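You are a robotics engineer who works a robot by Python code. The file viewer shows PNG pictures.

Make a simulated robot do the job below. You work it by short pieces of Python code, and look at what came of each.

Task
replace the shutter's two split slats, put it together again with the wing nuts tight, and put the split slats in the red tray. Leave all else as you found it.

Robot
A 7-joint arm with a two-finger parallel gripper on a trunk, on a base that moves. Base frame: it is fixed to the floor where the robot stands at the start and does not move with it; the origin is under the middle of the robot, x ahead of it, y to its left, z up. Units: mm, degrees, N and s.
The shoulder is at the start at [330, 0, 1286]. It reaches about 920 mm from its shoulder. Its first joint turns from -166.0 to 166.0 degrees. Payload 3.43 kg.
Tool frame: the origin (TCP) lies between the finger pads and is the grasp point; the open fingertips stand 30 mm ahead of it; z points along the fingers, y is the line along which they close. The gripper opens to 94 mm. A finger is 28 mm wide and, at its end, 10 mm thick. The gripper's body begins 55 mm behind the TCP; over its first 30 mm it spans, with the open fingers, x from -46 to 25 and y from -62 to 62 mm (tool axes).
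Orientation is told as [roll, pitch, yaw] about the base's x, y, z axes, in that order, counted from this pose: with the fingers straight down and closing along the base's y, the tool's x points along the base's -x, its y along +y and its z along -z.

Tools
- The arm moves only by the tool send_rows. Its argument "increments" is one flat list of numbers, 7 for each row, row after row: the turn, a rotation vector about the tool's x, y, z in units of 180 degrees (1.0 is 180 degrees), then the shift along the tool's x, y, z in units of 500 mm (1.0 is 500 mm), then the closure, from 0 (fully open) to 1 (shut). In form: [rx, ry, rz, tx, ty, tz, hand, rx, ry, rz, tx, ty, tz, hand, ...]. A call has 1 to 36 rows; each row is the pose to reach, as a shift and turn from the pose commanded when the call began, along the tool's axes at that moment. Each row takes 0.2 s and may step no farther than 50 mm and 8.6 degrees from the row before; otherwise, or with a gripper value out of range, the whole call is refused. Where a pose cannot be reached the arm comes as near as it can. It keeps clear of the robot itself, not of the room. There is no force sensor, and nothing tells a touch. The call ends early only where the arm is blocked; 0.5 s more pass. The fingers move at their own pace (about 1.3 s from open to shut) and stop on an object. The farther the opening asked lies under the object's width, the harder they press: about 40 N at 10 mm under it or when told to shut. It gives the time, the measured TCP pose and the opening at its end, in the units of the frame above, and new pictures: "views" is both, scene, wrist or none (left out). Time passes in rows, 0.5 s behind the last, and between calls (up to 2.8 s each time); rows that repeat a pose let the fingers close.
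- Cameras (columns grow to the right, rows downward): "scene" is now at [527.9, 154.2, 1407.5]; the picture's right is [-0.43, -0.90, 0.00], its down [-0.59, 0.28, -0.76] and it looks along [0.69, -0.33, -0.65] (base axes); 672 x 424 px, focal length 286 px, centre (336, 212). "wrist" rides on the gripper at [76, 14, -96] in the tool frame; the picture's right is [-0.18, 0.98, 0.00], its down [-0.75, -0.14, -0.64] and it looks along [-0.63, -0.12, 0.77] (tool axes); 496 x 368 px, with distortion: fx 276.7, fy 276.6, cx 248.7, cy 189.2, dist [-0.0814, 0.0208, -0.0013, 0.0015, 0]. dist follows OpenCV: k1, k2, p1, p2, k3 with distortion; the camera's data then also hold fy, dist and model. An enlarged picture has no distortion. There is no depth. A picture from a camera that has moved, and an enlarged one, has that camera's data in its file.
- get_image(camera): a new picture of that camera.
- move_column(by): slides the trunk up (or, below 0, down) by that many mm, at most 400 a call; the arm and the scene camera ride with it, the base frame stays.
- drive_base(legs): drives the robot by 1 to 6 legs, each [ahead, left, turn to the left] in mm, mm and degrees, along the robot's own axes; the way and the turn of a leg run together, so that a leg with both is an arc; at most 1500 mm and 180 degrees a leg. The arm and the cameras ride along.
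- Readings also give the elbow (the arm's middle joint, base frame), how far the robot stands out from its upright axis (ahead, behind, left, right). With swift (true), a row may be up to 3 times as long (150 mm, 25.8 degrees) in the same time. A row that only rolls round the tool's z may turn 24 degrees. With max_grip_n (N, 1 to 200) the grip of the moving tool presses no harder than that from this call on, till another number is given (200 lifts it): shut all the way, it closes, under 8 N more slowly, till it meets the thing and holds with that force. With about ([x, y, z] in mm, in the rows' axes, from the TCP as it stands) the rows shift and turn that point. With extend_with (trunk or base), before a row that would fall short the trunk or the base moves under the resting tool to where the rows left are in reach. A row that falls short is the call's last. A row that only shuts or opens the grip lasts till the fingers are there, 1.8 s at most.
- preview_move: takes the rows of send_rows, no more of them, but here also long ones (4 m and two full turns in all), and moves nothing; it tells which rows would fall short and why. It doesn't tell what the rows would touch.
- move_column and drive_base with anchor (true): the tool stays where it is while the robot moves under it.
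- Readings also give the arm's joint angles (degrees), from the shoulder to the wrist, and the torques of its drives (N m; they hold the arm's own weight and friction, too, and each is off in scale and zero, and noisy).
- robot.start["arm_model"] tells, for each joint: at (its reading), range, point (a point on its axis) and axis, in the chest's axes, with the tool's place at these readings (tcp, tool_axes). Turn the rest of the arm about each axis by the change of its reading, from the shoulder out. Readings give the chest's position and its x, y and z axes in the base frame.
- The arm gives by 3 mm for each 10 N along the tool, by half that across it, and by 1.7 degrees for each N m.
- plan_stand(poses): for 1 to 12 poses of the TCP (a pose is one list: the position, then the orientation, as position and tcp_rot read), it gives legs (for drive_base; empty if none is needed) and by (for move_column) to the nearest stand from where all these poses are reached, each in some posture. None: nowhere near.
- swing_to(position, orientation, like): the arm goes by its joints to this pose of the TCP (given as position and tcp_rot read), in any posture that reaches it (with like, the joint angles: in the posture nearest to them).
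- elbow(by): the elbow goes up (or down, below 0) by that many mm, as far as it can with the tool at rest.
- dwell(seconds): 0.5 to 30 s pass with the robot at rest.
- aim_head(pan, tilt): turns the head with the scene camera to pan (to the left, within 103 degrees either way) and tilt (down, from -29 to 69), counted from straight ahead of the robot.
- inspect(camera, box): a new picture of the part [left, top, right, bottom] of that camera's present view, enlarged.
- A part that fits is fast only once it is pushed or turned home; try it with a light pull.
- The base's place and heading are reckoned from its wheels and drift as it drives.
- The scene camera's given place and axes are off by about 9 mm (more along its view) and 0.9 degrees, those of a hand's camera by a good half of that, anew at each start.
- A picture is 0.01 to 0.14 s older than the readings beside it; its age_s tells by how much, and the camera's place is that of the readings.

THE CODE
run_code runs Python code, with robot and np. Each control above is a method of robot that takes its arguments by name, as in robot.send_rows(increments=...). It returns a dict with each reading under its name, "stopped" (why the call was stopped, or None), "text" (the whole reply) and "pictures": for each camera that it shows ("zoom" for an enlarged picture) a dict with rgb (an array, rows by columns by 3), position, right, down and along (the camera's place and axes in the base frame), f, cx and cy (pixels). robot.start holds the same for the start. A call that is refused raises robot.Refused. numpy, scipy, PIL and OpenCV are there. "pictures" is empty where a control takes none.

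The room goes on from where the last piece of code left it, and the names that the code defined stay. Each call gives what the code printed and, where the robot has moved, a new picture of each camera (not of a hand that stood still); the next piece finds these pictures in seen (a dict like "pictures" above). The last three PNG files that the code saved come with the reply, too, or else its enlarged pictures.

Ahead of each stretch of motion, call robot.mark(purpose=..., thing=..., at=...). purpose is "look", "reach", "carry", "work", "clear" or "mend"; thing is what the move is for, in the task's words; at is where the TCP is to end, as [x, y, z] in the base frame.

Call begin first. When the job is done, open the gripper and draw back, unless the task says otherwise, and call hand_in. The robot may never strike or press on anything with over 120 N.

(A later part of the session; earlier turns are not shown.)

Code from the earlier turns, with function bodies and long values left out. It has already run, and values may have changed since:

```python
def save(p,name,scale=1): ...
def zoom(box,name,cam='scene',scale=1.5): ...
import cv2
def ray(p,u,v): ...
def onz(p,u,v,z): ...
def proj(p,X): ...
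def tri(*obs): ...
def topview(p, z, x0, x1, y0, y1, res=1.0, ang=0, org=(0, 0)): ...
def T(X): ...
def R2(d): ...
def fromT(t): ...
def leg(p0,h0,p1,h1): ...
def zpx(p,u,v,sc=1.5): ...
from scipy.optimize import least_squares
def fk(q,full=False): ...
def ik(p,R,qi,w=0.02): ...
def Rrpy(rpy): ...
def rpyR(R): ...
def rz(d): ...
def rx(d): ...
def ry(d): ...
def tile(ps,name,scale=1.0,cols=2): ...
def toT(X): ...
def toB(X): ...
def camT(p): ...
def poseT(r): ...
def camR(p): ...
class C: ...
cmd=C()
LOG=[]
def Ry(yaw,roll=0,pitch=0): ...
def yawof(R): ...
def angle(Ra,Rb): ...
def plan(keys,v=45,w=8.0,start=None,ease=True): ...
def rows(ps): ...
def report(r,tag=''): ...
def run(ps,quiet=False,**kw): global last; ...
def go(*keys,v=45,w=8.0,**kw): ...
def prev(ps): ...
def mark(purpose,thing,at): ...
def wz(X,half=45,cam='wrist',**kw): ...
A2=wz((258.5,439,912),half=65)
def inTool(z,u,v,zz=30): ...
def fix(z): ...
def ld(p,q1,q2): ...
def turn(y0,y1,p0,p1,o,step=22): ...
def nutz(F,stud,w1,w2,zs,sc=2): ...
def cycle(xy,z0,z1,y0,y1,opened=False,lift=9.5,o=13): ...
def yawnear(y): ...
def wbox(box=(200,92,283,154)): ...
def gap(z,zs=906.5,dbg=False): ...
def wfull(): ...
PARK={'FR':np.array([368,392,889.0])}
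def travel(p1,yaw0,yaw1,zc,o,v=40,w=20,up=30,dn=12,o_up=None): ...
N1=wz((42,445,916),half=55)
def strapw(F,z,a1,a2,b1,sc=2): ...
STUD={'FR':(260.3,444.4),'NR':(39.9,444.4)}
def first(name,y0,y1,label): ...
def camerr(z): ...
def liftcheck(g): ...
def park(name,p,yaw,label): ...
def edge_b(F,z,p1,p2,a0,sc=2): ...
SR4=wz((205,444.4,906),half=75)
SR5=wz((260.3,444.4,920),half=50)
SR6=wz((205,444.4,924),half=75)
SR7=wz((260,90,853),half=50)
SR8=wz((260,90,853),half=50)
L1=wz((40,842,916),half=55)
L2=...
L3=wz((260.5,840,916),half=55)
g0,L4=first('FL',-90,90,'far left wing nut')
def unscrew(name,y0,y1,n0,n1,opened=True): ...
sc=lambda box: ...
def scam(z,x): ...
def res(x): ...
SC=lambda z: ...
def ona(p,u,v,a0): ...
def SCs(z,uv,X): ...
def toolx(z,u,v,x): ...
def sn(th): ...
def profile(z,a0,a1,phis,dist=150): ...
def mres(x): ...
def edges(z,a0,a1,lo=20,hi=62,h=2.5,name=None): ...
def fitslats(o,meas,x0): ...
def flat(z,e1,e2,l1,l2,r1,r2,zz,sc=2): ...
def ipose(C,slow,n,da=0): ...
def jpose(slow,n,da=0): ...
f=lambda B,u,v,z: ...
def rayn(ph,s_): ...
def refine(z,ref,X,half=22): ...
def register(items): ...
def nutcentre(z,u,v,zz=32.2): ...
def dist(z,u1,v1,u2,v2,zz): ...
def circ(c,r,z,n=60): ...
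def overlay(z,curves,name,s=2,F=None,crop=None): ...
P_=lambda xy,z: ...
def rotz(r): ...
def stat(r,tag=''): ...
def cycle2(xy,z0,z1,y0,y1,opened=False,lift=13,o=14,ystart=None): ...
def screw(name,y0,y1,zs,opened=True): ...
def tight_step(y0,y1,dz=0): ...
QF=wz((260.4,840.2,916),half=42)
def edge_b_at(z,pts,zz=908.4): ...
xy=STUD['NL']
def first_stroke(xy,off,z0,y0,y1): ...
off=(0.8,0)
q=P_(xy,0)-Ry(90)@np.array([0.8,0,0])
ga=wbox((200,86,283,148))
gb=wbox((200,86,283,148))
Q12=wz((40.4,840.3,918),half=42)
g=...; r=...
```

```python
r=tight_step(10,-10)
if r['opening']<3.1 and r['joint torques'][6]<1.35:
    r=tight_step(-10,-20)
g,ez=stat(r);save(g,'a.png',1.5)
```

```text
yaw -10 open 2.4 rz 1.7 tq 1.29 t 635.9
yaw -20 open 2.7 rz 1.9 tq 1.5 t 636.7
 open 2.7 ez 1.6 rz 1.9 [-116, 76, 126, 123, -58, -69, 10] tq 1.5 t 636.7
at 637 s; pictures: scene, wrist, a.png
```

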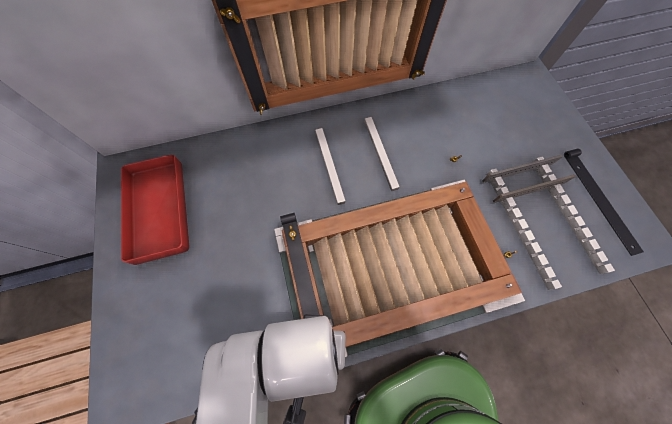

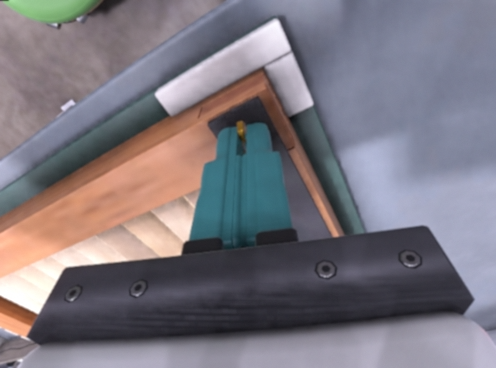

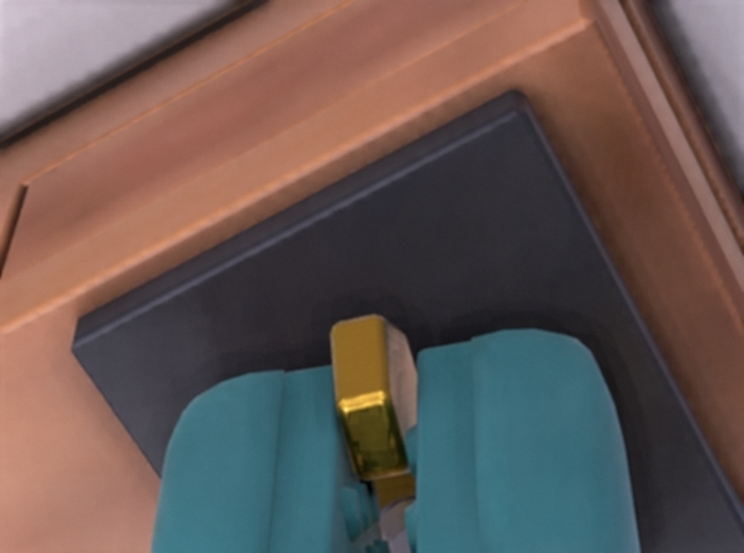

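```python
mark('clear','near-left wing nut',P_(xy,972))
run([(cmd.p.copy(),cmd.R,14)],quiet=True)
QN=wz((40.4,840.3,916),half=42)
def cropz(z,X,r=8,s=24):
    """top view resample round X at height X[2]"""
    F=fix(z);g=np.arange(-r*s,r*s)/s;R=z['cmd'][1]
    U,V=np.meshgrid(g,g);Pn=np.array(X)+U[...,None]*R[:,1]-V[...,None]*R[:,0]
    uv=np.array(proj(F,Pn.reshape(-1,3))).reshape(len(g),len(g),2).astype(np.float32)
    return cv2.remap(z['rgb'],uv[...,0],uv[...,1],cv2.INTER_CUBIC)
for n in ['A2','N1','L1','L3','QF','QN','L2','L4']:
    z=globals()[n];print(n,z['cmd'][0],round(yawof(z['cmd'][1])),z['f'])
tile([cropz(A2,(260.3,444,916)),cropz(N1,(40,444.5,916)),cropz(L1,(40.2,840.3,915.3)),cropz(L3,(260.4,840.8,915)),cropz(QF,(260.4,840.2,915)),cropz(QN,(40.4,840.3,915.3)),cropz(L2,(40.2,840.3,915.8)),cropz(L4,(260.4,840.3,915.5))],'a.png',1,cols=4)
```

```text
A2 [258.5 439.  965. ] -90 1039.3
N1 [ 42. 445. 964.] 90 1232.1
L1 [ 40. 842. 964.] -90 1225.8
L3 [260.5 840.  964. ] -90 1224.5
QF [260.5 840.2 947.7] 175 1622.7
QN [ 40.4 840.3 947.3] -20 1622.7
L2 [ 40.2 840.3 949.2] 90 1131.2
L4 [260.  841.1 949.2] 90 1132.1
at 637 s; pictures: scene, wrist, a.png
```

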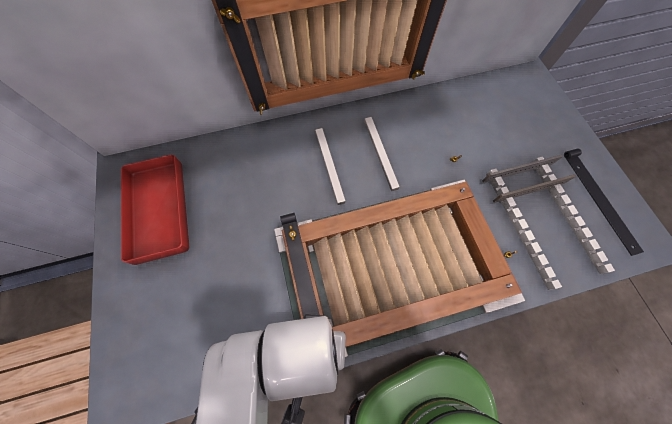

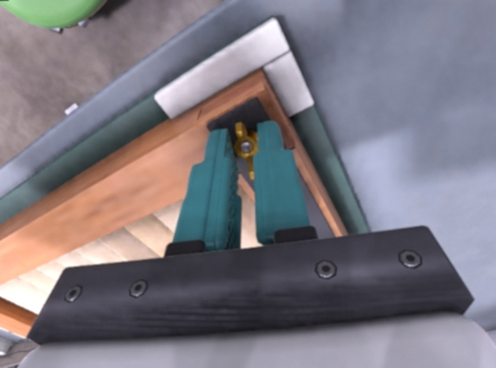

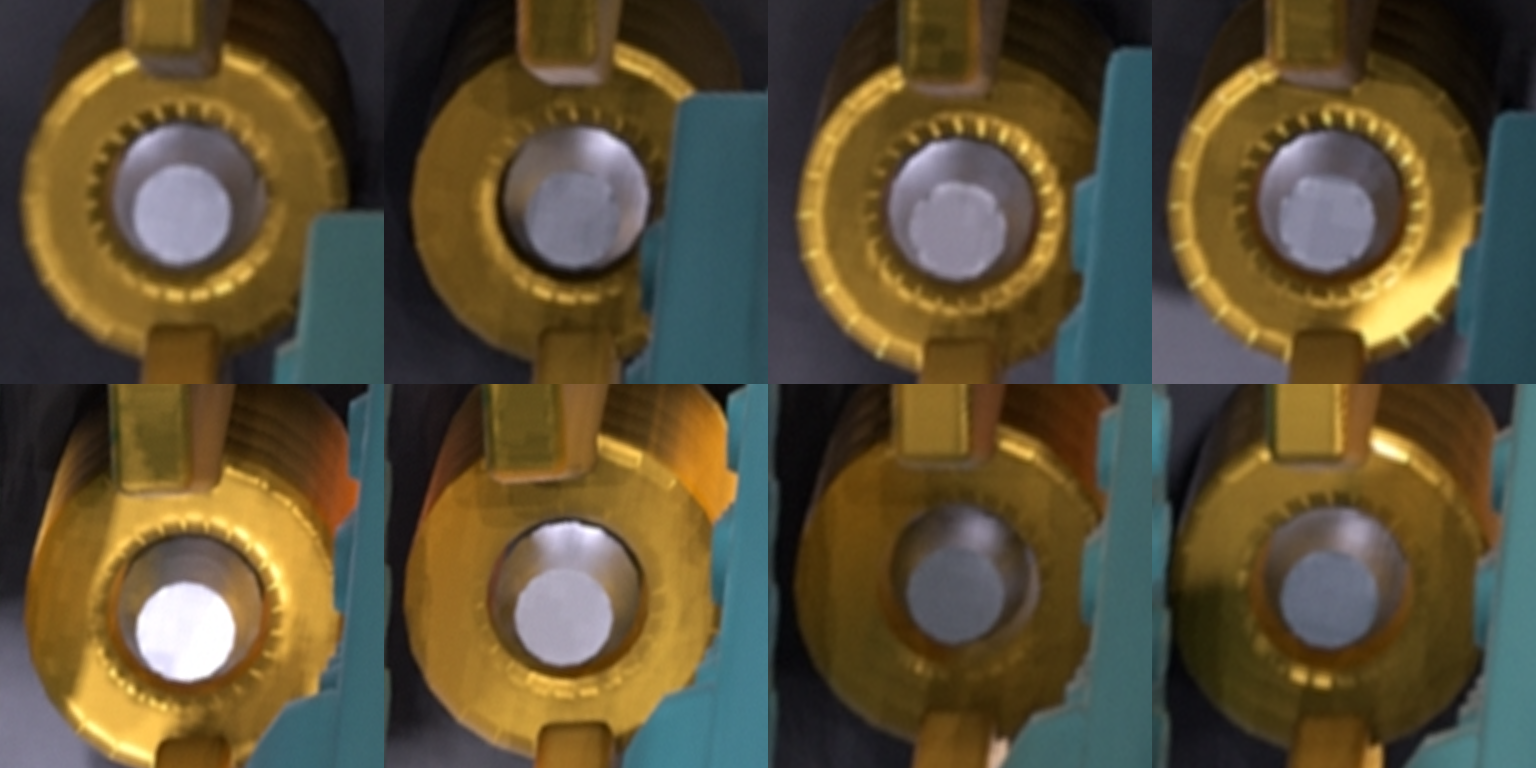

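```python
from scipy.ndimage import map_coordinates,gaussian_filter
def fitcirc(im,c0,r0,angs,dr=7,chan=None):
    I=gaussian_filter(im.astype(float),(1,1,0));c=np.array(c0,float);r=r0
    for it in range(3):
        P=[]
        for a_ in np.radians(angs):
            d=np.array([np.cos(a_),np.sin(a_)]);t=np.arange(r-dr,r+dr,0.25);X=c+t[:,None]*d
            v=np.stack([map_coordinates(I[...,k],[X[:,1],X[:,0]],order=1) for k in range(3)],1)
            g_=np.linalg.norm(np.gradient(v,axis=0),axis=1);j=np.argmax(g_);P.append(X[j])
        P=np.array(P);s=least_squares(lambda x:np.linalg.norm(P-x[:2],axis=1)-x[2],[*c,r],loss='soft_l1',f_scale=0.7);c,r=s.x[:2],s.x[2];dr=5
    return c,r,np.median(abs(s.fun))
items={'QF':(QF,(260.4,840.2,915),(186,247.5),(190,228)),'QN':(QN,(40.4,840.3,915.3),(179,233.5),(184,214)),'L2':(L2,(40.2,840.3,915.8),(187,212),(196,198)),'L4':(L4,(260.4,840.3,915.5),(177,216),(182,202)),
'L1':(L1,(40.2,840.3,915.3),(190,230),(194,213)),'L3':(L3,(260.4,840.8,915),(175,222),(179,202))}
outs=[]
for n,(z,X,cs,cb) in items.items():
    im=cropz(z,X);c1,r1,e1=fitcirc(im,cs,49,np.arange(0,360,6))
    c2,r2,e2=fitcirc(im,(cb[0],cb[1]),163,np.r_[np.arange(105,235,4),np.arange(60,75,4)],dr=9)
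    tn=76.2/(z['cmd'][0][2]+96.5-X[2])
    print(n,c1.round(1),round(r1,1),round(e1,2),c2.round(1),round(r2,1),round(e2,2),'stand-out',round((c1[1]-c2[1])/24/tn,2))
    im=cv2.resize(im,None,fx=1.4,fy=1.4,interpolation=cv2.INTER_CUBIC)
    for c,r in((c1,r1),(c2,r2)): cv2.circle(im,tuple(np.round((c+.5)*1.4*16-8).astype(int).tolist()),int(r*1.4*16),(255,0,0),1,cv2.LINE_AA,4)
    outs.append(im)
tile(outs,'a.png',1,cols=3)
```

```text
QF [185.2 247.5] 49.1 0.25 [188.5 216.9] 164.6 1.4 stand-out 2.16
QN [179.3 232.5] 48.6 0.29 [179.7 214.8] 160.8 0.71 stand-out 1.24
L2 [187.1 209.9] 48.4 0.3 [185.3 202.3] 159.6 0.59 stand-out 0.54
L4 [177.2 214.4] 48.8 0.47 [176.6 207.5] 162.1 1.56 stand-out 0.49
L1 [189.2 230.2] 48.3 0.72 [190.2 214.9] 160.9 0.67 stand-out 1.21
L3 [174.1 222.1] 47.8 0.7 [168.9 201. ] 152.9 0.8 stand-out 1.67
at 637 s; pictures: a.png
```

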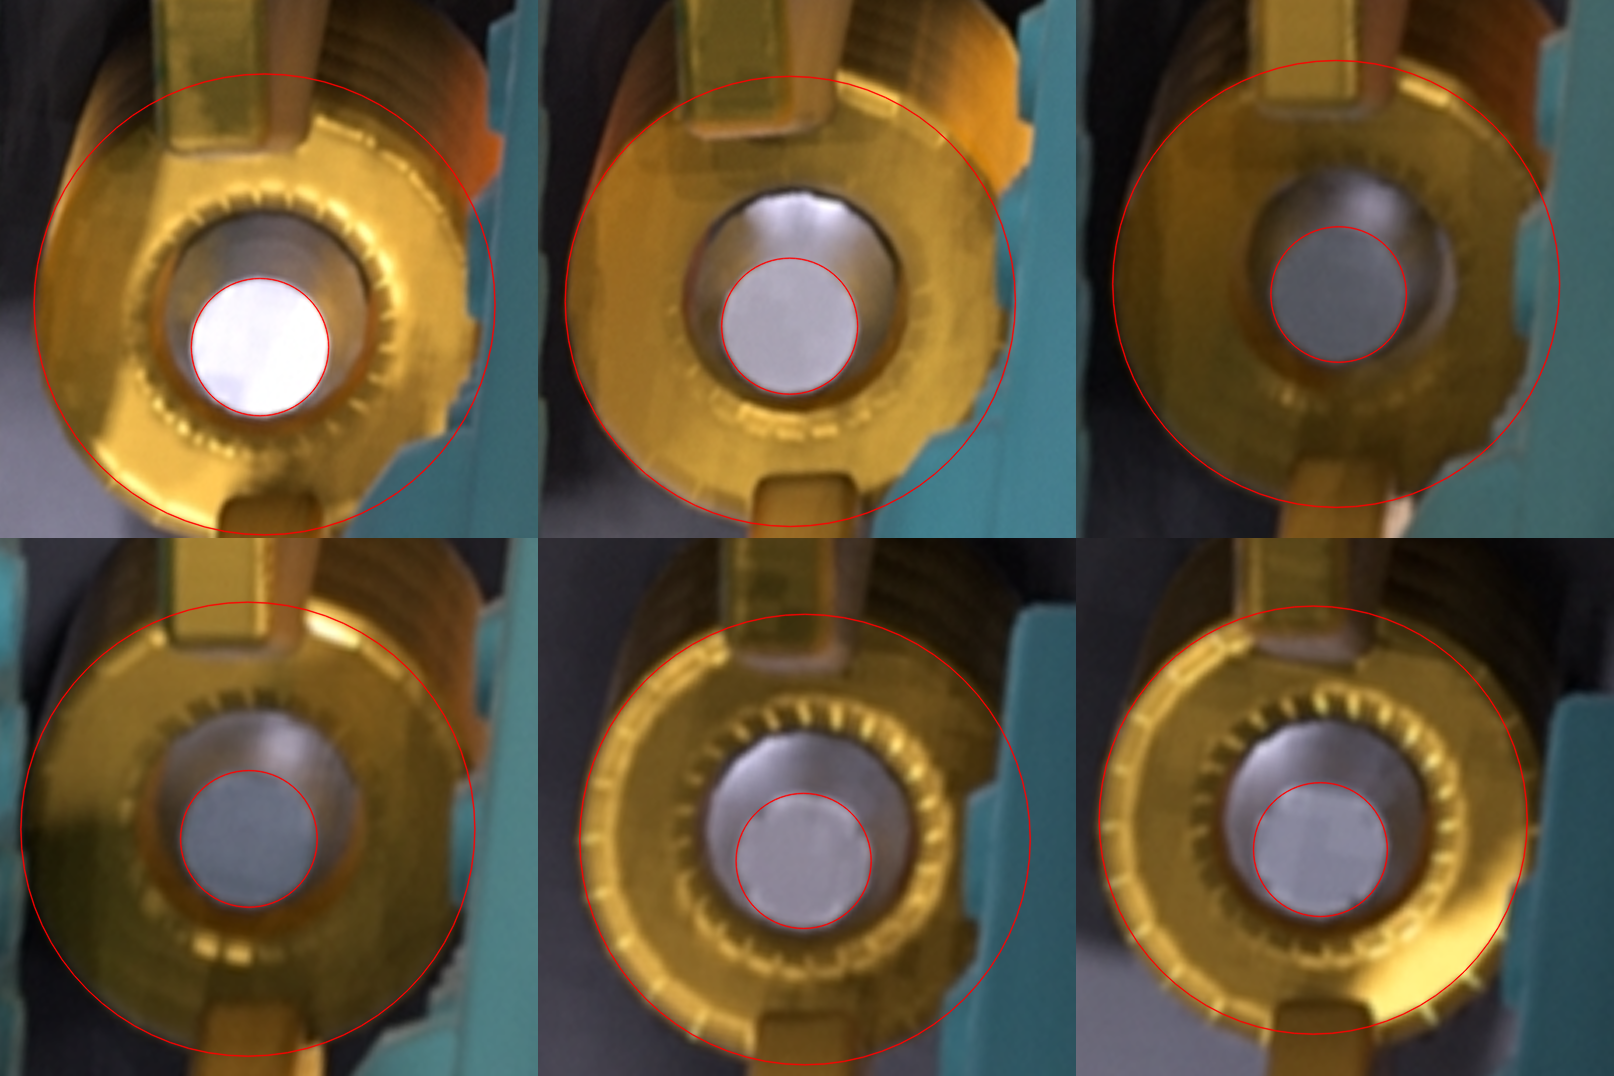

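```python
for n in ['SR3','SR4','SR5','SR6','SR7','SR8']:
    z=globals()[n];print(n,z['cmd'][0] if 'cmd' in z else None,z['cmd'][2] if 'cmd' in z else None,z['f'])
tile([SR4,SR5,SR7,SR8],'a.png',1.4)
p0=cmd.p.copy();t=np.array([205,90,900.])
psR=plan([(p0+[0,0,14],None,14,14),(p0+[3,-10,35],Ry(-24),16,25),((120,470,990),Ry(-100),30),((200,115,965),Ry(-178),38),((205,90,935),Ry(-180),38,30),(t,None,38,18)],v=48,w=8.3)
print(len(psR),robot.preview_move(increments=rows(psR))['text'])
for i,e in enumerate(LOG):
    if abs(e[0][0]-205)<2 and e[0][1]<500: print(i,e[0],round(yawof(e[1])),e[2],e[3]['opening'],poseT(e[3])[0]-e[0],np.round(e[3]['joint angles']).astype(int).tolist())
```

```text
SR3 [205.  444.4 935.8] 18 1278.4
SR4 [205.  444.4 935.8] 18 898.4
SR5 [205.  444.4 953.8] 18 1272.8
SR6 [205.  444.4 953.8] 18 901.3
SR7 [205.   90.  879.8] 18.0 1272.8
SR8 [205.   90.  879.4] 38 1277.0
25 every row is in reach
40 [205.  444.4 950. ] -180 40 40.3 [ 0.48 -1.52  1.2 ] [-20, 73, 118, 113, -62, -72, 88]
41 [205.  444.4 935.8] -180 37 37.0 [ 0.28 -0.62  2.6 ] [-20, 72, 120, 111, -61, -71, 88]
42 [205.  444.4 935.8] -180 18 31.4 [ 0.42 -0.6   2.3 ] [-20, 72, 120, 111, -61, -71, 88]
43 [205.  444.4 953.8] -180 18 31.5 [-0.51 -1.65  0.  ] [-20, 74, 119, 113, -62, -72, 87]
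44 [205.   90.  879.8] -180 18.0 31.5 [0.26 0.14 1.9 ] [44, 61, 91, 39, -72, -68, 102]
45 [205.   90.  879.4] -180 38 37.4 [-0.7  -0.64  1.2 ] [44, 61, 91, 39, -72, -67, 102]
at 637 s; pictures: scene, wrist, a.png
```

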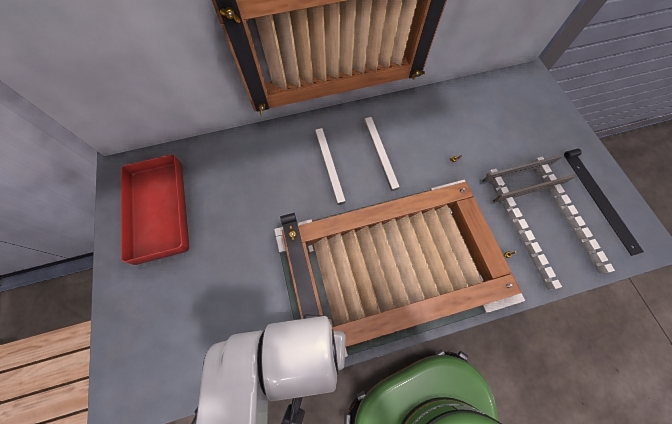

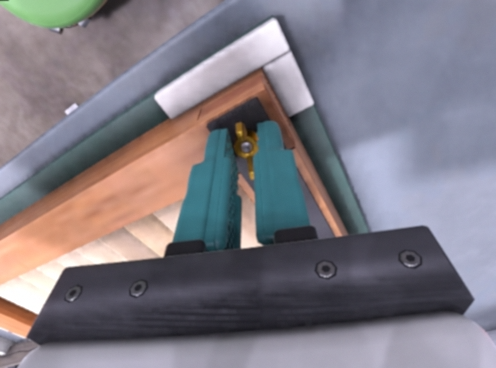

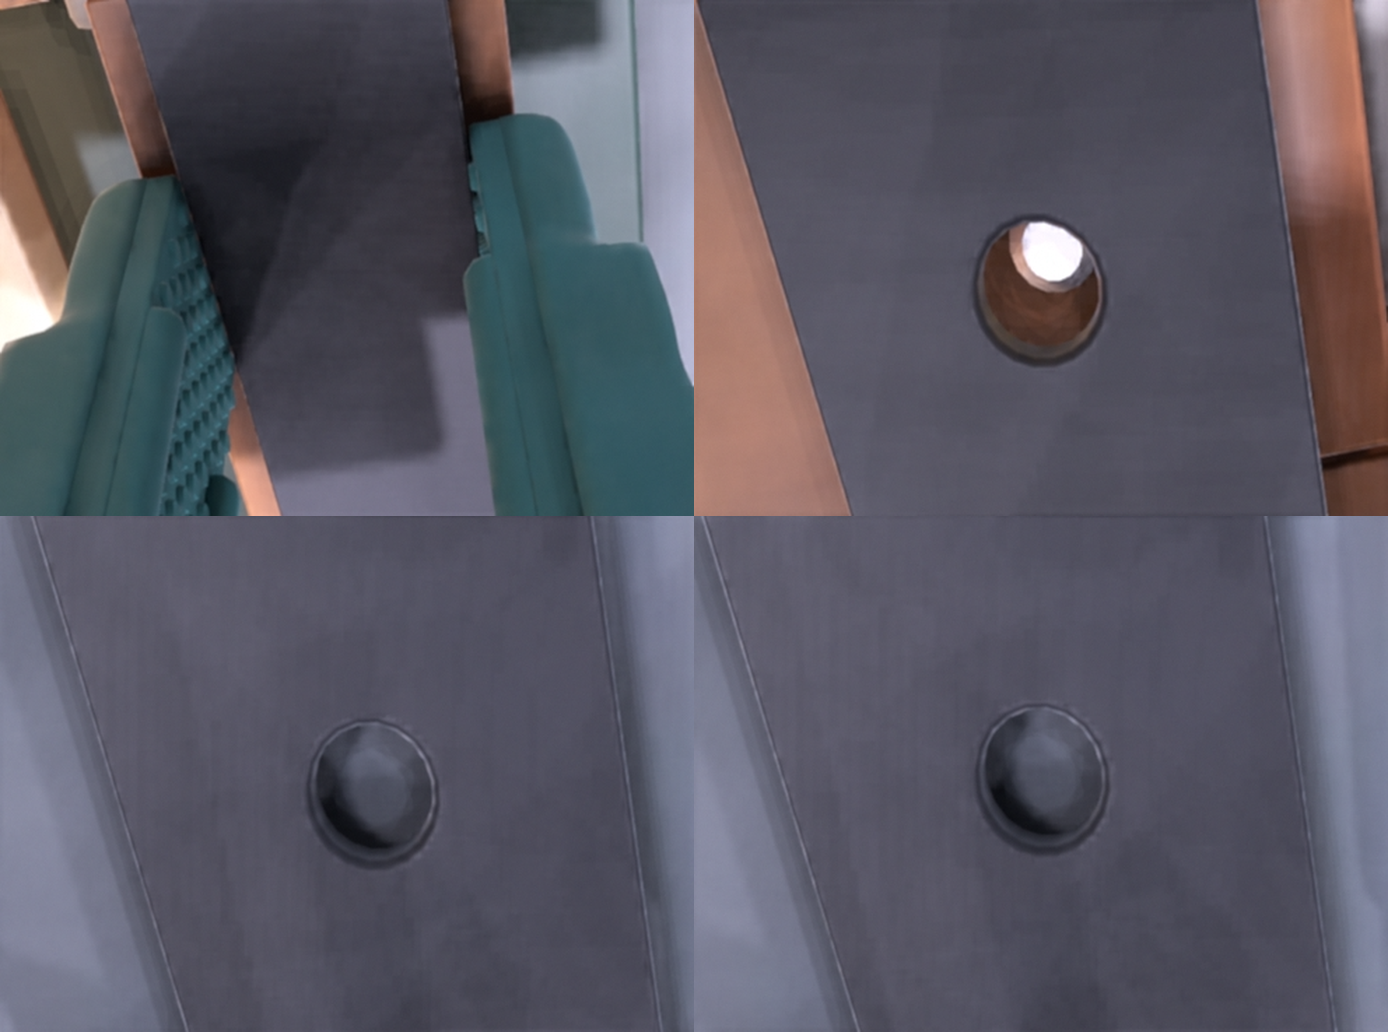

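```python
mark('reach','right strap',PARK['strapR'])
run(psR)
R1=wz((235,90,853),half=75);save(R1,'a.png',2);print(camerr(R1))
```

```text
t 643.2 cmd [205.  90. 900.] err [-1.28 -0.57  0.6 ] rot [0.2 0.  0.2] open 37.9 q [42, 59, 80, 45, -61, -74, 101] chz 1399.6 
[-1.4  -0.68  0.15]
at 643 s; pictures: scene, wrist, a.png
```

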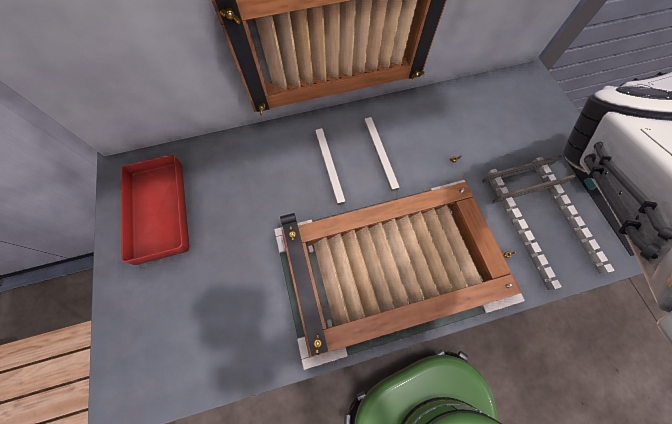

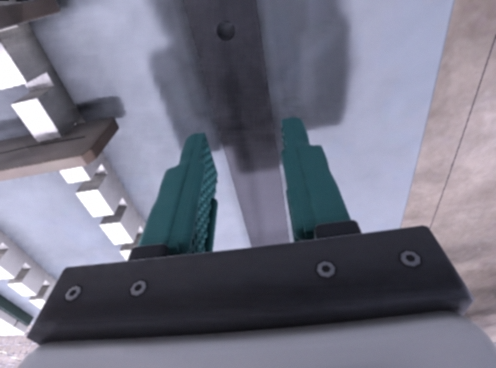

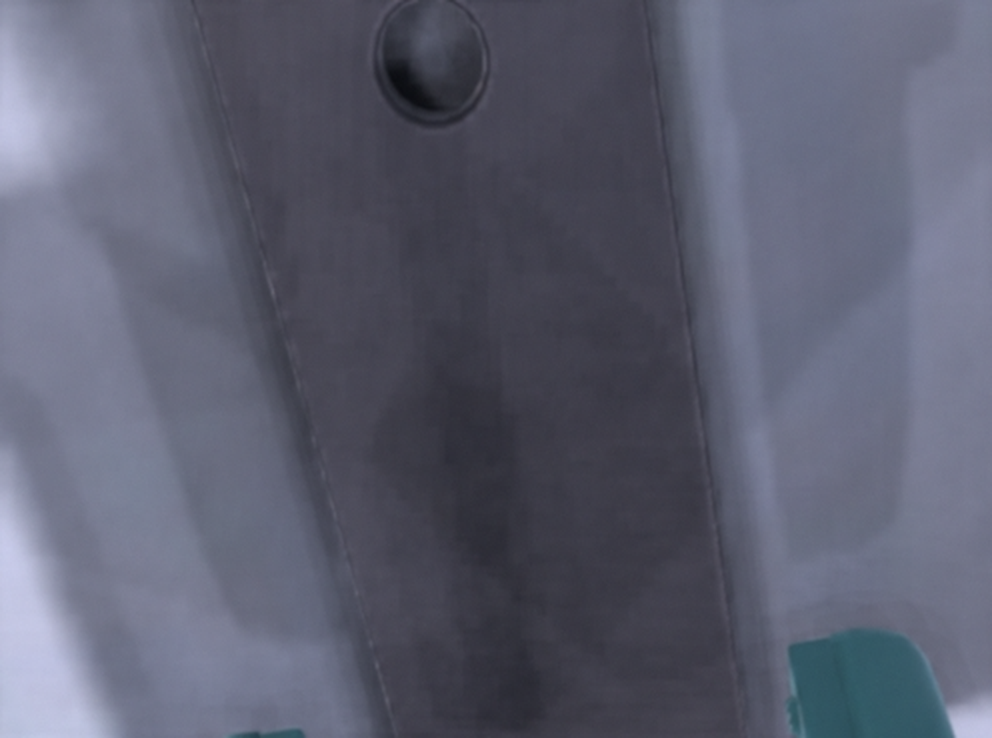

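```python
F=fix(R1)
for zz in (852,853,854):
    print(zz,[onz(F,u/2,v/2,zz).round(1).tolist() for u,v in [(195,10),(392,730),(648,10),(742,730),(433,58)]])
F=fix(SR8);print([onz(F,(u-694)/1.4,(v-516)/1.4,853).round(1).tolist() for u,v in [(706,520),(858,1028),(1266,520),(1332,1028),(1043,778)]])
print(inTool(SR5,(1041-694)/1.4,290/1.4,26.7))
```

```text
852 [[265.5, 105.6, 852.0], [207.7, 106.3, 852.0], [259.6, 74.0, 852.0], [201.7, 74.7, 852.0], [259.5, 89.7, 852.0]]
853 [[265.6, 105.4, 853.0], [208.2, 106.1, 853.0], [259.7, 74.0, 853.0], [202.3, 74.7, 853.0], [259.7, 89.6, 853.0]]
854 [[265.8, 105.2, 854.0], [208.7, 105.9, 854.0], [259.9, 74.0, 854.0], [202.8, 74.7, 854.0], [259.8, 89.5, 854.0]]
[[275.5, 105.2, 853.0], [247.1, 105.5, 853.0], [269.7, 74.0, 853.0], [241.2, 74.4, 853.0], [259.3, 89.7, 853.0]]
[54.15  0.56 26.7 ]
at 643 s; pictures: none, as the robot has not moved
```

```python
p=np.array([205.4,90.3,879.4])
ps=plan([(p+[0,0,6],None,38,10),(p,None,38,4)])+[(p,cmd.R,18)]
run(ps);assert 30<last['opening']<33
R2=wz((259.6,90,853),half=50)
t=np.array([205.5,444.4,954]);mark('carry','right strap',[205.5,444.4,935.8])
ps=plan([(p+[0,0,12],None,None,10),((205.4,92,950),None,None,28),((205.4,125,978),None,None,32),((205.5,410,976),None,None,42),((205.5,442,967),None,None,22),(t,None,None,10)])
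print(robot.preview_move(increments=rows(ps))['text'])
run(ps)
R3=wz((260.3,444.4,920),half=50);R3s=sc((440,250,552,321));save(R2,'c.png',1.2);save(R3,'a.png',2);save(R3s,'b.png',1.5);print(camerr(R3))
```

```text
t 645.1 cmd [205.4  90.3 879.4] err [-0.22 -0.1   0.4 ] rot [0.1 0.  0.2] open 31.6 q [44, 57, 80, 40, -61, -72, 103] chz 1399.6 
every row is in reach
 t 648.7 cmd [205.5 444.4 954. ] err [-0.05  0.26  1.8 ] rot [ 0.1 -0.2  0.1] open 31.5 q [-27, 64, 112, 114, -57, -83, 94] chz 1398.5 
[-1.07  0.17 -1.24]
at 649 s; pictures: scene, wrist, c.png, a.png, b.png
```

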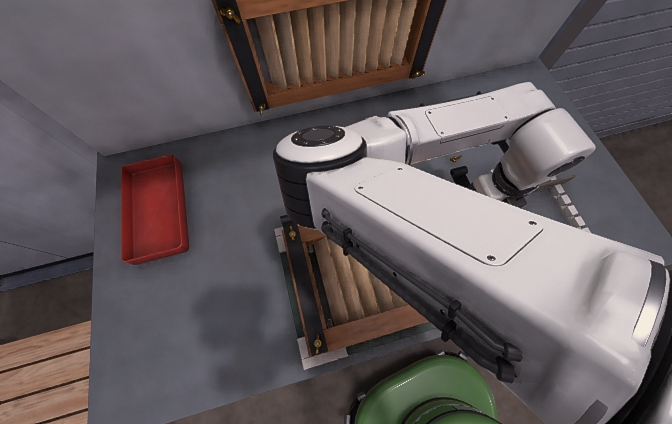

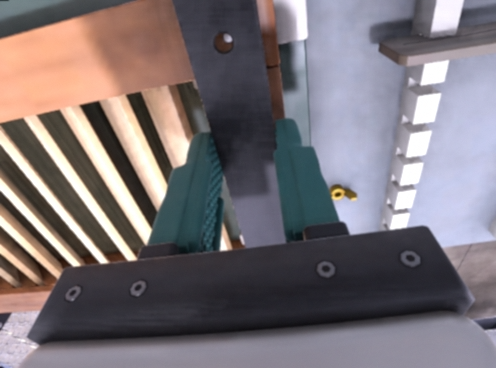

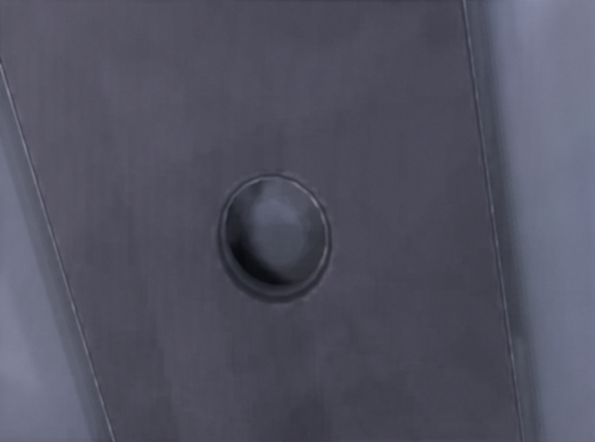

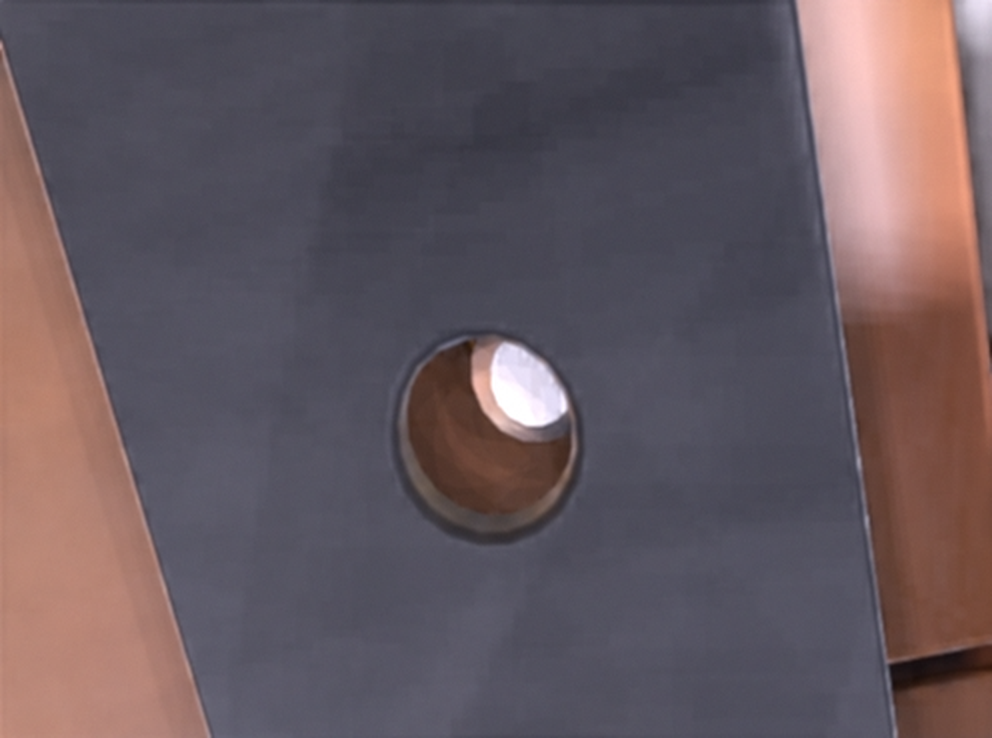

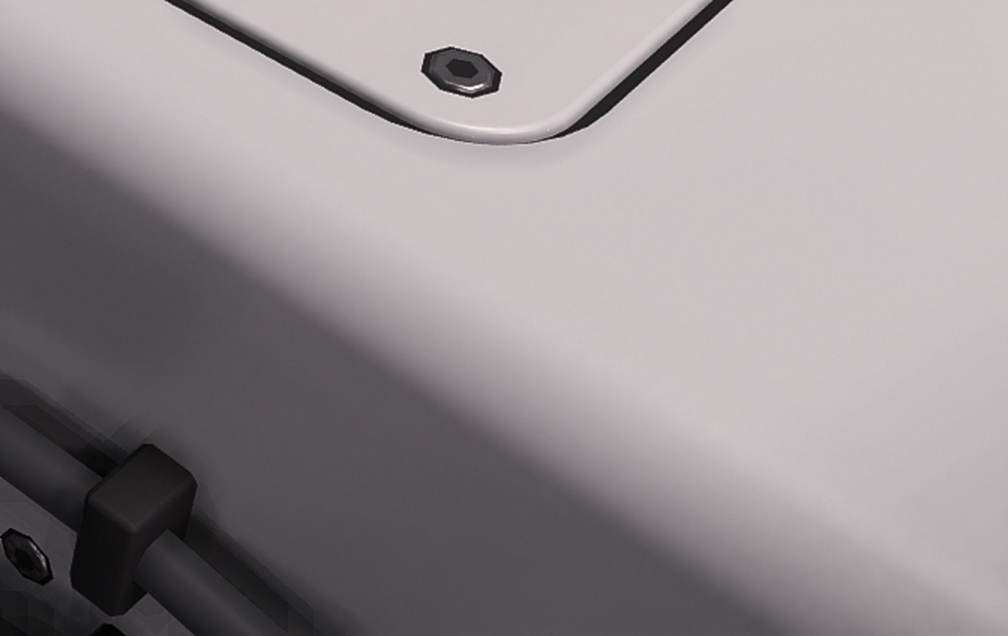

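```python
F=fix(R3);sF=onz(F,528/2,383/2,918.1);hF=onz(F,487/2,437/2,954-26.7);print('stud',sF,'hole',hF,inTool(R3,487/2,437/2,26.7))
F=fix(SR5);print('ref',onz(F,(1053-694)/1.4,251/1.4,918.1),onz(F,(1041-694)/1.4,290/1.4,953.8-26.7))
R3w=wfull()
def tv(z,zz,a0=60,a1=300,b0=400,b1=490,s=4):
    A_,B_=np.meshgrid(np.arange(a1,a0,-1/s),np.arange(b1,b0,-1/s),indexing='ij')
    uv=np.array(proj(fix(z),np.c_[A_.ravel(),B_.ravel(),np.full(A_.size,zz)])).reshape(*A_.shape,2).astype(np.float32)
    return cv2.remap(z['rgb'],uv[...,0],uv[...,1],cv2.INTER_CUBIC)
R4=wbox((130,0,330,260))
tile([R4,SR6],'a.png',2);print(R4['rgb'].shape)
R5_=wbox((190,150,300,260));save(R5_,'b.png',2)
```

```text
stud [258.9  442.71 918.1 ] hole [258.78 444.01 927.3 ] [53.28  0.39 26.7 ]
ref [259.62 443.58 918.1 ] [259.15 443.84 927.1 ]
(369, 496, 3)
at 649 s; pictures: a.png, b.png
```

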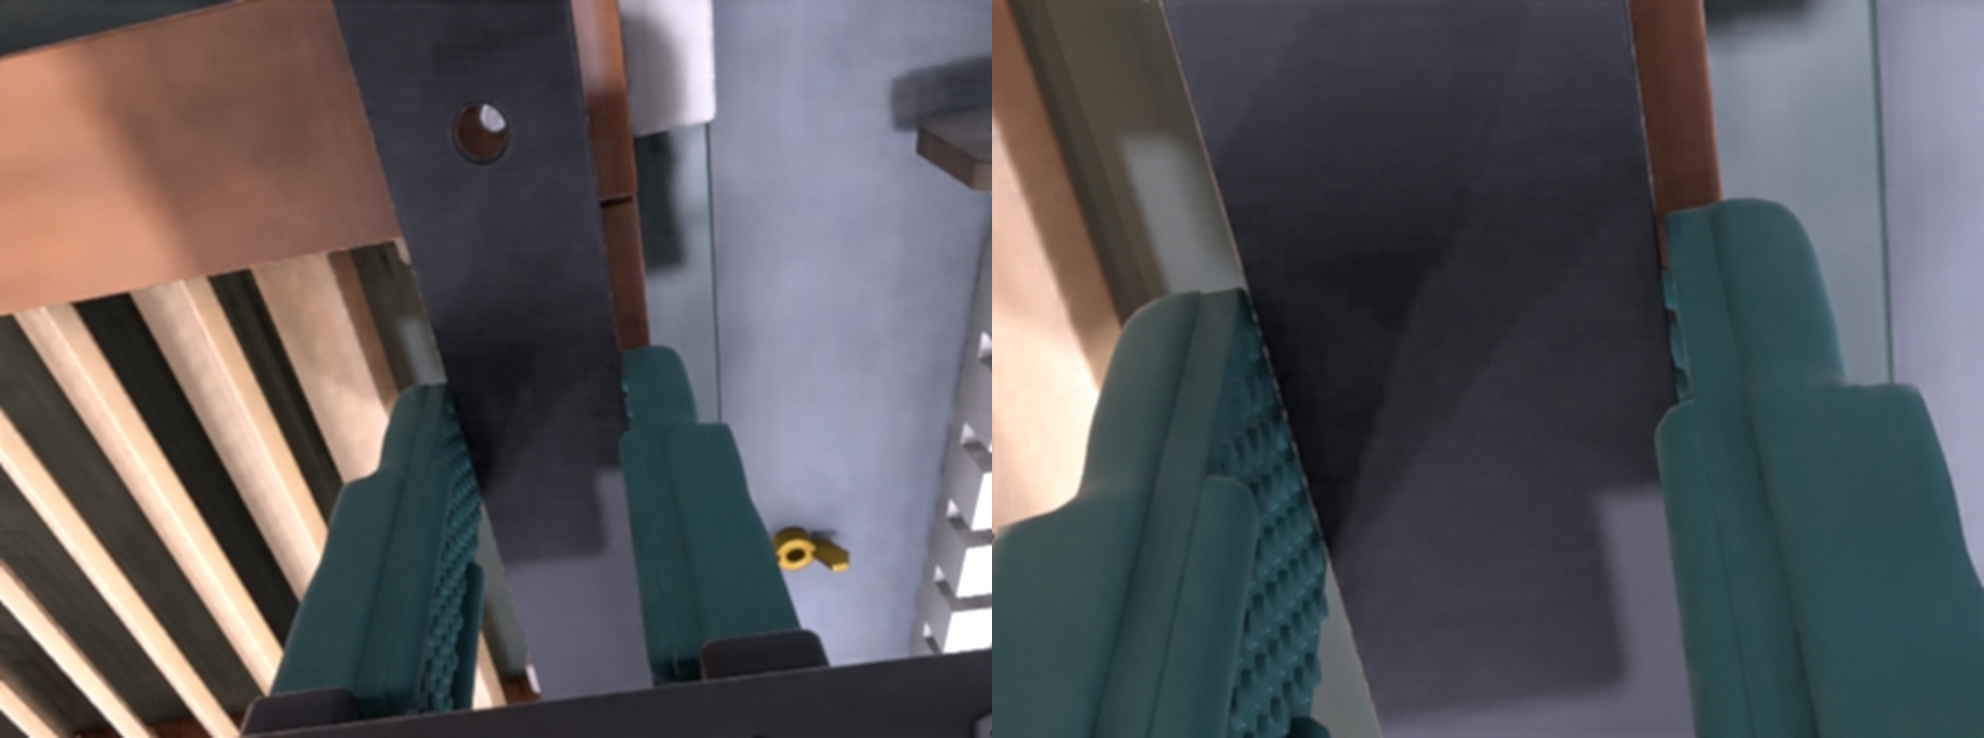

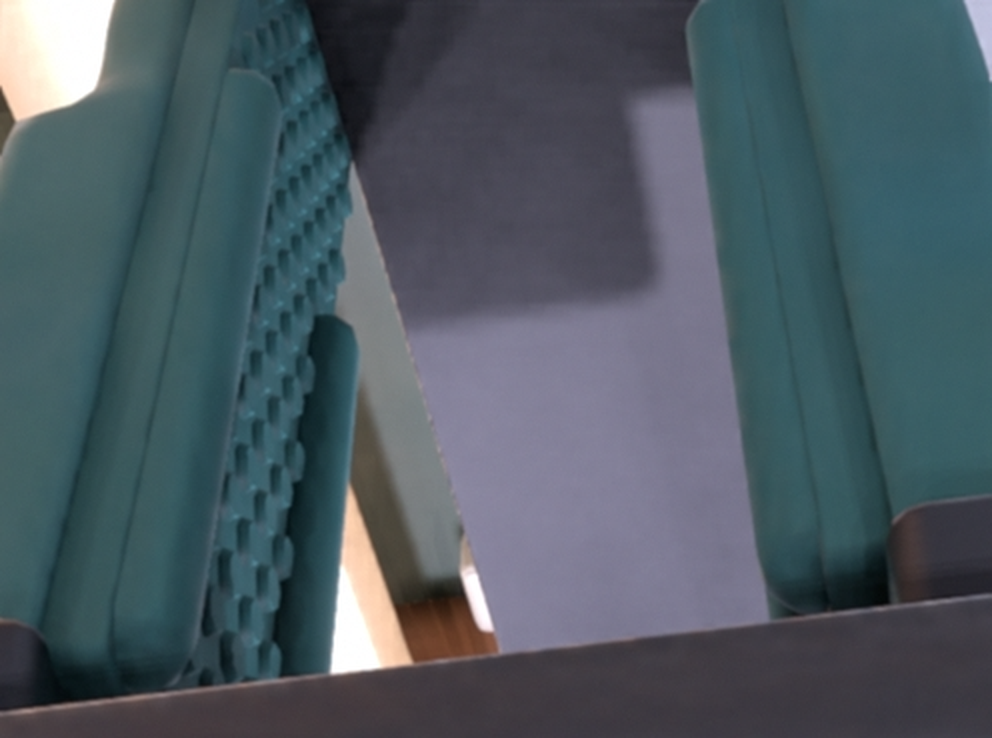

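```python
def fitline(z,p0,p1,zz,w=3.5,n=40):
    I=gaussian_filter(z['rgb'].astype(float),(0.8,0.8,0));p0=np.array(p0,float);p1=np.array(p1,float);d=(p1-p0)/np.linalg.norm(p1-p0);nn=np.array([-d[1],d[0]]);P=[]
    for s in np.linspace(0,1,n):
        t=np.arange(-w,w,0.1);X=p0+s*(p1-p0)+t[:,None]*nn
        v=np.stack([map_coordinates(I[...,k],[X[:,1],X[:,0]],order=3,mode='nearest') for k in range(3)],1)
        j=np.argmax(np.linalg.norm(np.gradient(v,axis=0),axis=1));P.append(onz(fix(z),*X[j],zz)[:2])
    P=np.array(P);c=P.mean(0);dd=np.linalg.svd(P-c)[2][0];k=int(abs(dd[1])>abs(dd[0]))
    x,y=P[:,k]-c[k],P[:,1-k];s=least_squares(lambda q:q[0]+q[1]*x-y,[c[1-k],0],loss='soft_l1',f_scale=0.1)
    ang=np.degrees(np.arctan(s.x[1]))*(1 if k==0 else -1)
    return 'at %s=%.1f: %.2f  ang %.2f  span %.0f res %.2f'%('ab'[k],c[k],s.x[0],ang,np.ptp(x),np.median(abs(s.fun)))
h=lambda *a:np.array(a)/2
print('now strapL',fitline(R4,h(335,10),h(440,370),927.3));print('now strapL near',fitline(R5_,h(355,170),h(460,520),927.3))
print('now strapR',fitline(R4,h(572,10),h(618,335),927.3,w=2))
print('now mat',fitline(R4,h(708,135),h(719,410),851.5,w=2));print('now rail',fitline(R4,h(635,210),h(648,338),905.8,w=2),fitline(R4,h(620,5),h(632,180),905.8,w=2))
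print('now cap',fitline(R4,h(5,314),h(390,239),905.8,w=2),fitline(R4,h(3,58),h(235,1),905.8,w=2))
print('ref strapL',fitline(SR6,h(172,5),h(250,280),927.1),fitline(SR6,h(337,565),h(386,730),927.1))
print('ref mat',fitline(SR6,h(883,10),h(900,375),851.5,w=2));print('ref rail',fitline(SR6,h(713,5),h(728,190),905.8,w=2))
g=lambda u,v:np.array([(u-694)/1.4,v/1.4])
print('ref5 strapL',fitline(SR5,g(697,5),g(848,510),927.1),'R',fitline(SR5,g(1258,5),g(1326,505),927.1))
print('now3 strapL',fitline(R3,h(3,55),h(208,730),927.3),'R',fitline(R3,h(796,5),h(893,725),927.3))
```

```text
now strapL at a=252.5: 459.80  ang -0.31  span 54 res 0.06
now strapL near at a=171.9: 460.20  ang -0.59  span 44 res 0.10
now strapR at a=249.4: 428.33  ang 0.01  span 47 res 0.08
now mat at a=199.5: 400.73  ang 0.90  span 76 res 0.28
now rail at a=225.0: 421.68  ang -2.12  span 25 res 0.13 at a=256.0: 421.17  ang 0.38  span 26 res 0.11
now cap at b=507.0: 240.67  ang -0.31  span 80 res 0.13 at b=499.8: 280.28  ang -0.07  span 40 res 0.02
ref strapL at a=231.5: 459.72  ang 1.04  span 21 res 0.06 at a=184.0: 459.85  ang -0.13  span 19 res 0.03
ref mat at a=179.9: 401.12  ang -0.30  span 47 res 0.01
ref rail at a=219.0: 422.62  ang -1.29  span 16 res 0.06
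ref5 strapL at a=263.5: 459.50  ang -0.32  span 28 res 0.00 R at a=257.8: 428.33  ang 0.28  span 28 res 0.03
now3 strapL at a=263.1: 459.66  ang -0.33  span 26 res 0.00 R at a=258.3: 428.26  ang 0.15  span 28 res 0.03
at 649 s; pictures: none, as the robot has not moved
```

```python
go(((205.6,443.2,950),None,18,4),((205.6,443.2,942),None,18,3))
R6=wz((260.3,444.4,914),half=50);R6b=wbox((190,150,300,260));tile([R6,R6b],'a.png',1.7);print(camerr(R6))
print(fitline(R6b,h(355,170),h(460,520),915.3),fitline(R6b,h(465,540),h(496,645),915.3))
```

```text
t 650.1 cmd [205.6 443.2 942. ] err [-1.47 -0.43  0.6 ] rot [ 0.1 -0.2  0.1] open 31.5 q [-27, 63, 113, 113, -56, -82, 95] chz 1398.5 
[0.11 0.52 0.41]
at a=172.0: 459.00  ang -0.50  span 44 res 0.02 at a=137.5: 459.22  ang -0.31  span 17 res 0.01
at 650 s; pictures: scene, wrist, a.png
```

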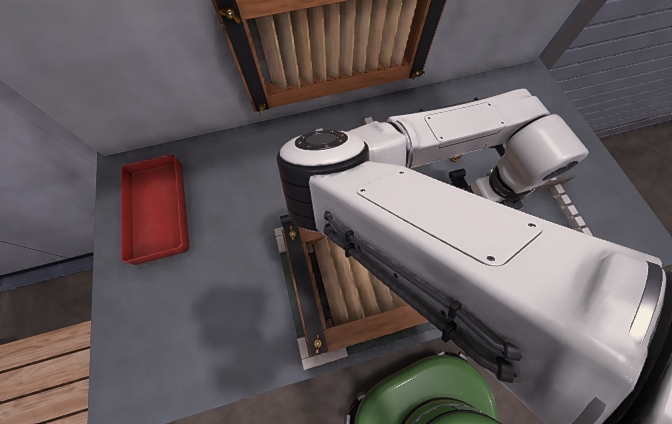

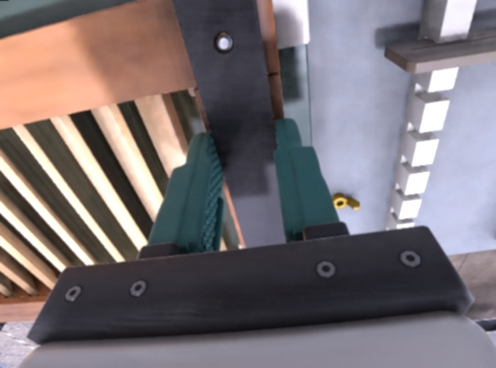

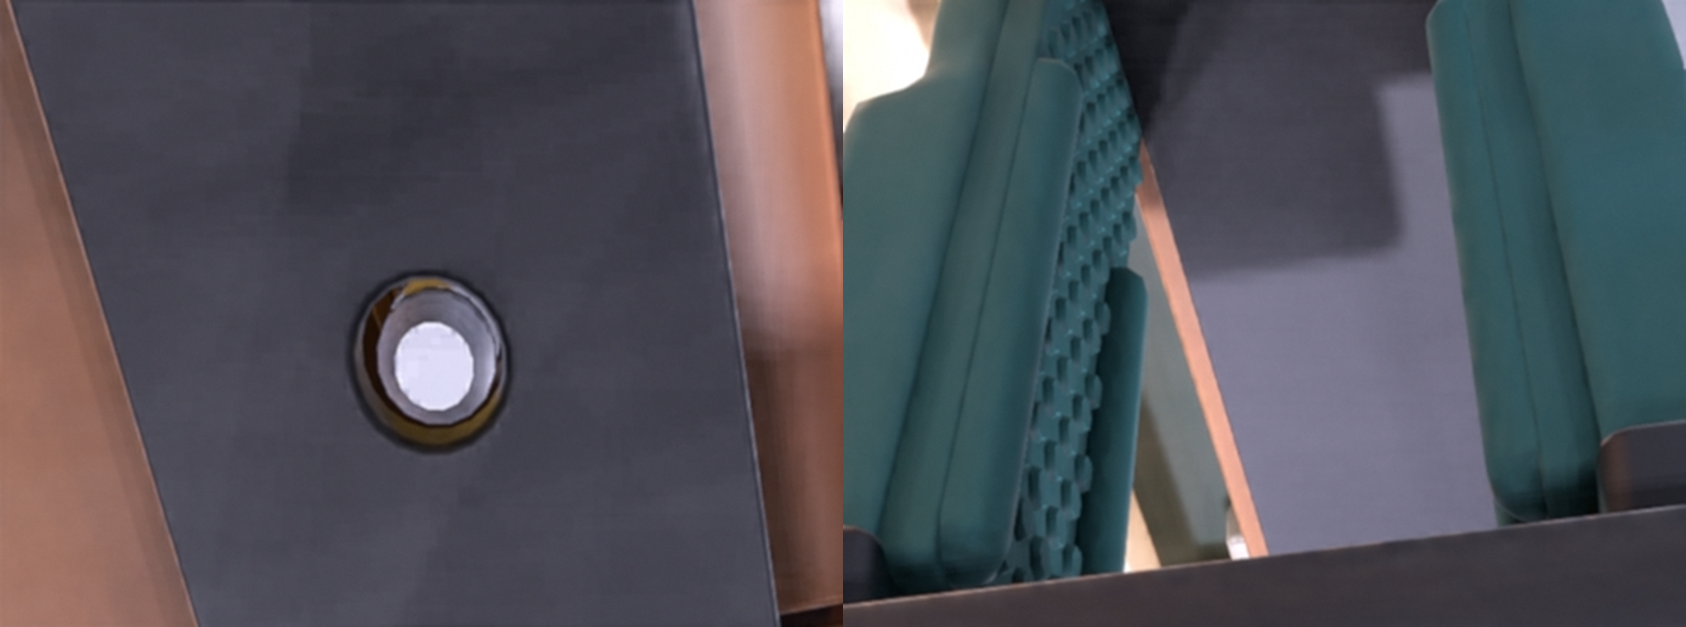

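```python
go(((205.6,443.2,936.0),None,18,3))
R7=wbox((190,150,300,260));print(fitline(R7,h(355,170),h(460,520),909.3),fitline(R7,h(465,540),h(496,645),909.3),camerr(R7))
e=fitline(R7,h(465,540),h(496,645),909.3);assert abs(float(e.split(':')[1].split()[0])-459.2)<0.5
mark('clear','right strap',[205.6,443.2,965])
run([(cmd.p.copy(),cmd.R,38)])
R8=wz((260.3,444.4,912),half=50);tile([R8,R7],'a.png',1.7)
idx=[i for i,e in enumerate(LOG) if (abs(e[0][0]-40)<2.5 and abs(e[0][1]-444.5)<2.5) or (abs(e[0][0]-100)<2 and abs(e[0][1]-378)<2)]
for i in idx: print(i,LOG[i][0],round(yawof(LOG[i][1])),LOG[i][2],poseT(LOG[i][3])[0]-LOG[i][0],np.round(LOG[i][3]['joint angles']).astype(int).tolist(),LOG[i][3]['text'].split("tool's z of:")[1][:18].split('\n')[0])
print(last['text'].split("tool's z of:")[1][:18])
```

```text
t 650.7 cmd [205.6 443.2 936. ] err [-0.23 -1.12  1.6 ] rot [ 0.2 -0.  -0.1] open 31.5 q [-27, 62, 113, 112, -55, -82, 95] chz 1398.6 
at a=172.0: 459.02  ang -0.55  span 44 res 0.03 at a=137.5: 459.25  ang -0.31  span 17 res 0.01 [-0.65 -0.46  0.93]
 t 651.5 cmd [205.6 443.2 936. ] err [ 0.55 -1.08  0.6 ] rot [ 0.  0. -0.] open 37.6 q [-27, 62, 113, 112, -55, -81, 96] chz 1398.5 
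23 [ 42. 445. 964.] 90 14 [ 1.76 -1.64 -0.4 ] [14, 88, 138, 133, -52, -59, 120]  [70.0, -360.0]
24 [ 39.9 444.4 948.7] 90 0 [-0.55 -1.22  1.  ] [14, 85, 139, 131, -50, -60, 120]  [70.0, -360.0]
25 [ 39.9 444.4 949.2] -90 0 [-0.64 -1.02  1.  ] [-38, 45, 126, 134, -36, -101, -7]  [250.0, -200.0]
26 [ 39.9 444.4 949.2] -90 13 [-0.  -0.5  2. ] [-38, 45, 126, 134, -36, -101, -7]  [250.0, -200.0]
27 [ 39.9  444.4  949.68] -90 0 [-0.08  0.06  1.52] [-37, 45, 126, 134, -36, -101, -7]  [250.0, -200.0]
28 [ 39.9  444.4  950.16] -90 0 [-0.72 -0.46  1.14] [-37, 46, 125, 134, -36, -101, -8]  [250.0, -200.0]
29 [ 39.9  444.4  950.64] -90 0 [ 0.59 -1.71  0.86] [-36, 46, 125, 134, -36, -101, -8]  [250.0, -200.0]
30 [ 39.9  444.4  951.12] -90 0 [ 0.37 -1.66  0.68] [-36, 46, 125, 134, -37, -100, -8]  [250.0, -200.0]
31 [ 39.9 444.4 951.6] -90 0 [-0.77 -1.68  0.4 ] [-36, 46, 125, 134, -37, -100, -9]  [250.0, -200.0]
32 [ 39.9  444.4  952.08] -90 0 [ 0.54 -0.79  0.62] [-36, 46, 125, 134, -36, -101, -8]  [250.0, -200.0]
33 [ 39.9  444.4  952.56] -90 0 [ 1.02 -0.65  0.44] [-36, 46, 125, 134, -37, -101, -8]  [250.0, -200.0]
34 [ 39.9  444.4  953.04] -90 0 [ 0.76 -0.83  0.06] [-36, 46, 125, 134, -37, -101, -8]  [250.0, -200.0]
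35 [ 39.9  444.4  954.82] -90 0 [-0.29 -1.54 -0.12] [-36, 46, 125, 134, -37, -101, -8]  [250.0, -200.0]
36 [ 39.9 444.4 955.3] -90 0 [ 0.69 -1.91  0.8 ] [-36, 46, 125, 134, -37, -101, -8]  [250.0, -200.0]
37 [ 39.9 444.4 958.3] -90 0 [ 1.36 -1.03  0.9 ] [-36, 46, 124, 135, -38, -101, -8]  [250.0, -200.0]
38 [100.  378.  888.5] -90 0 [ 1.1  -0.02  1.4 ] [-21, 45, 116, 113, -40, -89, -4]  [220.0, -210.0]
39 [100.  378.  888.5] -90 13 [1.3  0.08 1.1 ] [-21, 45, 116, 113, -40, -89, -4]  [220.0, -210.0]
 [100.0, -310.0]
t
at 652 s; pictures: scene, wrist, a.png
```

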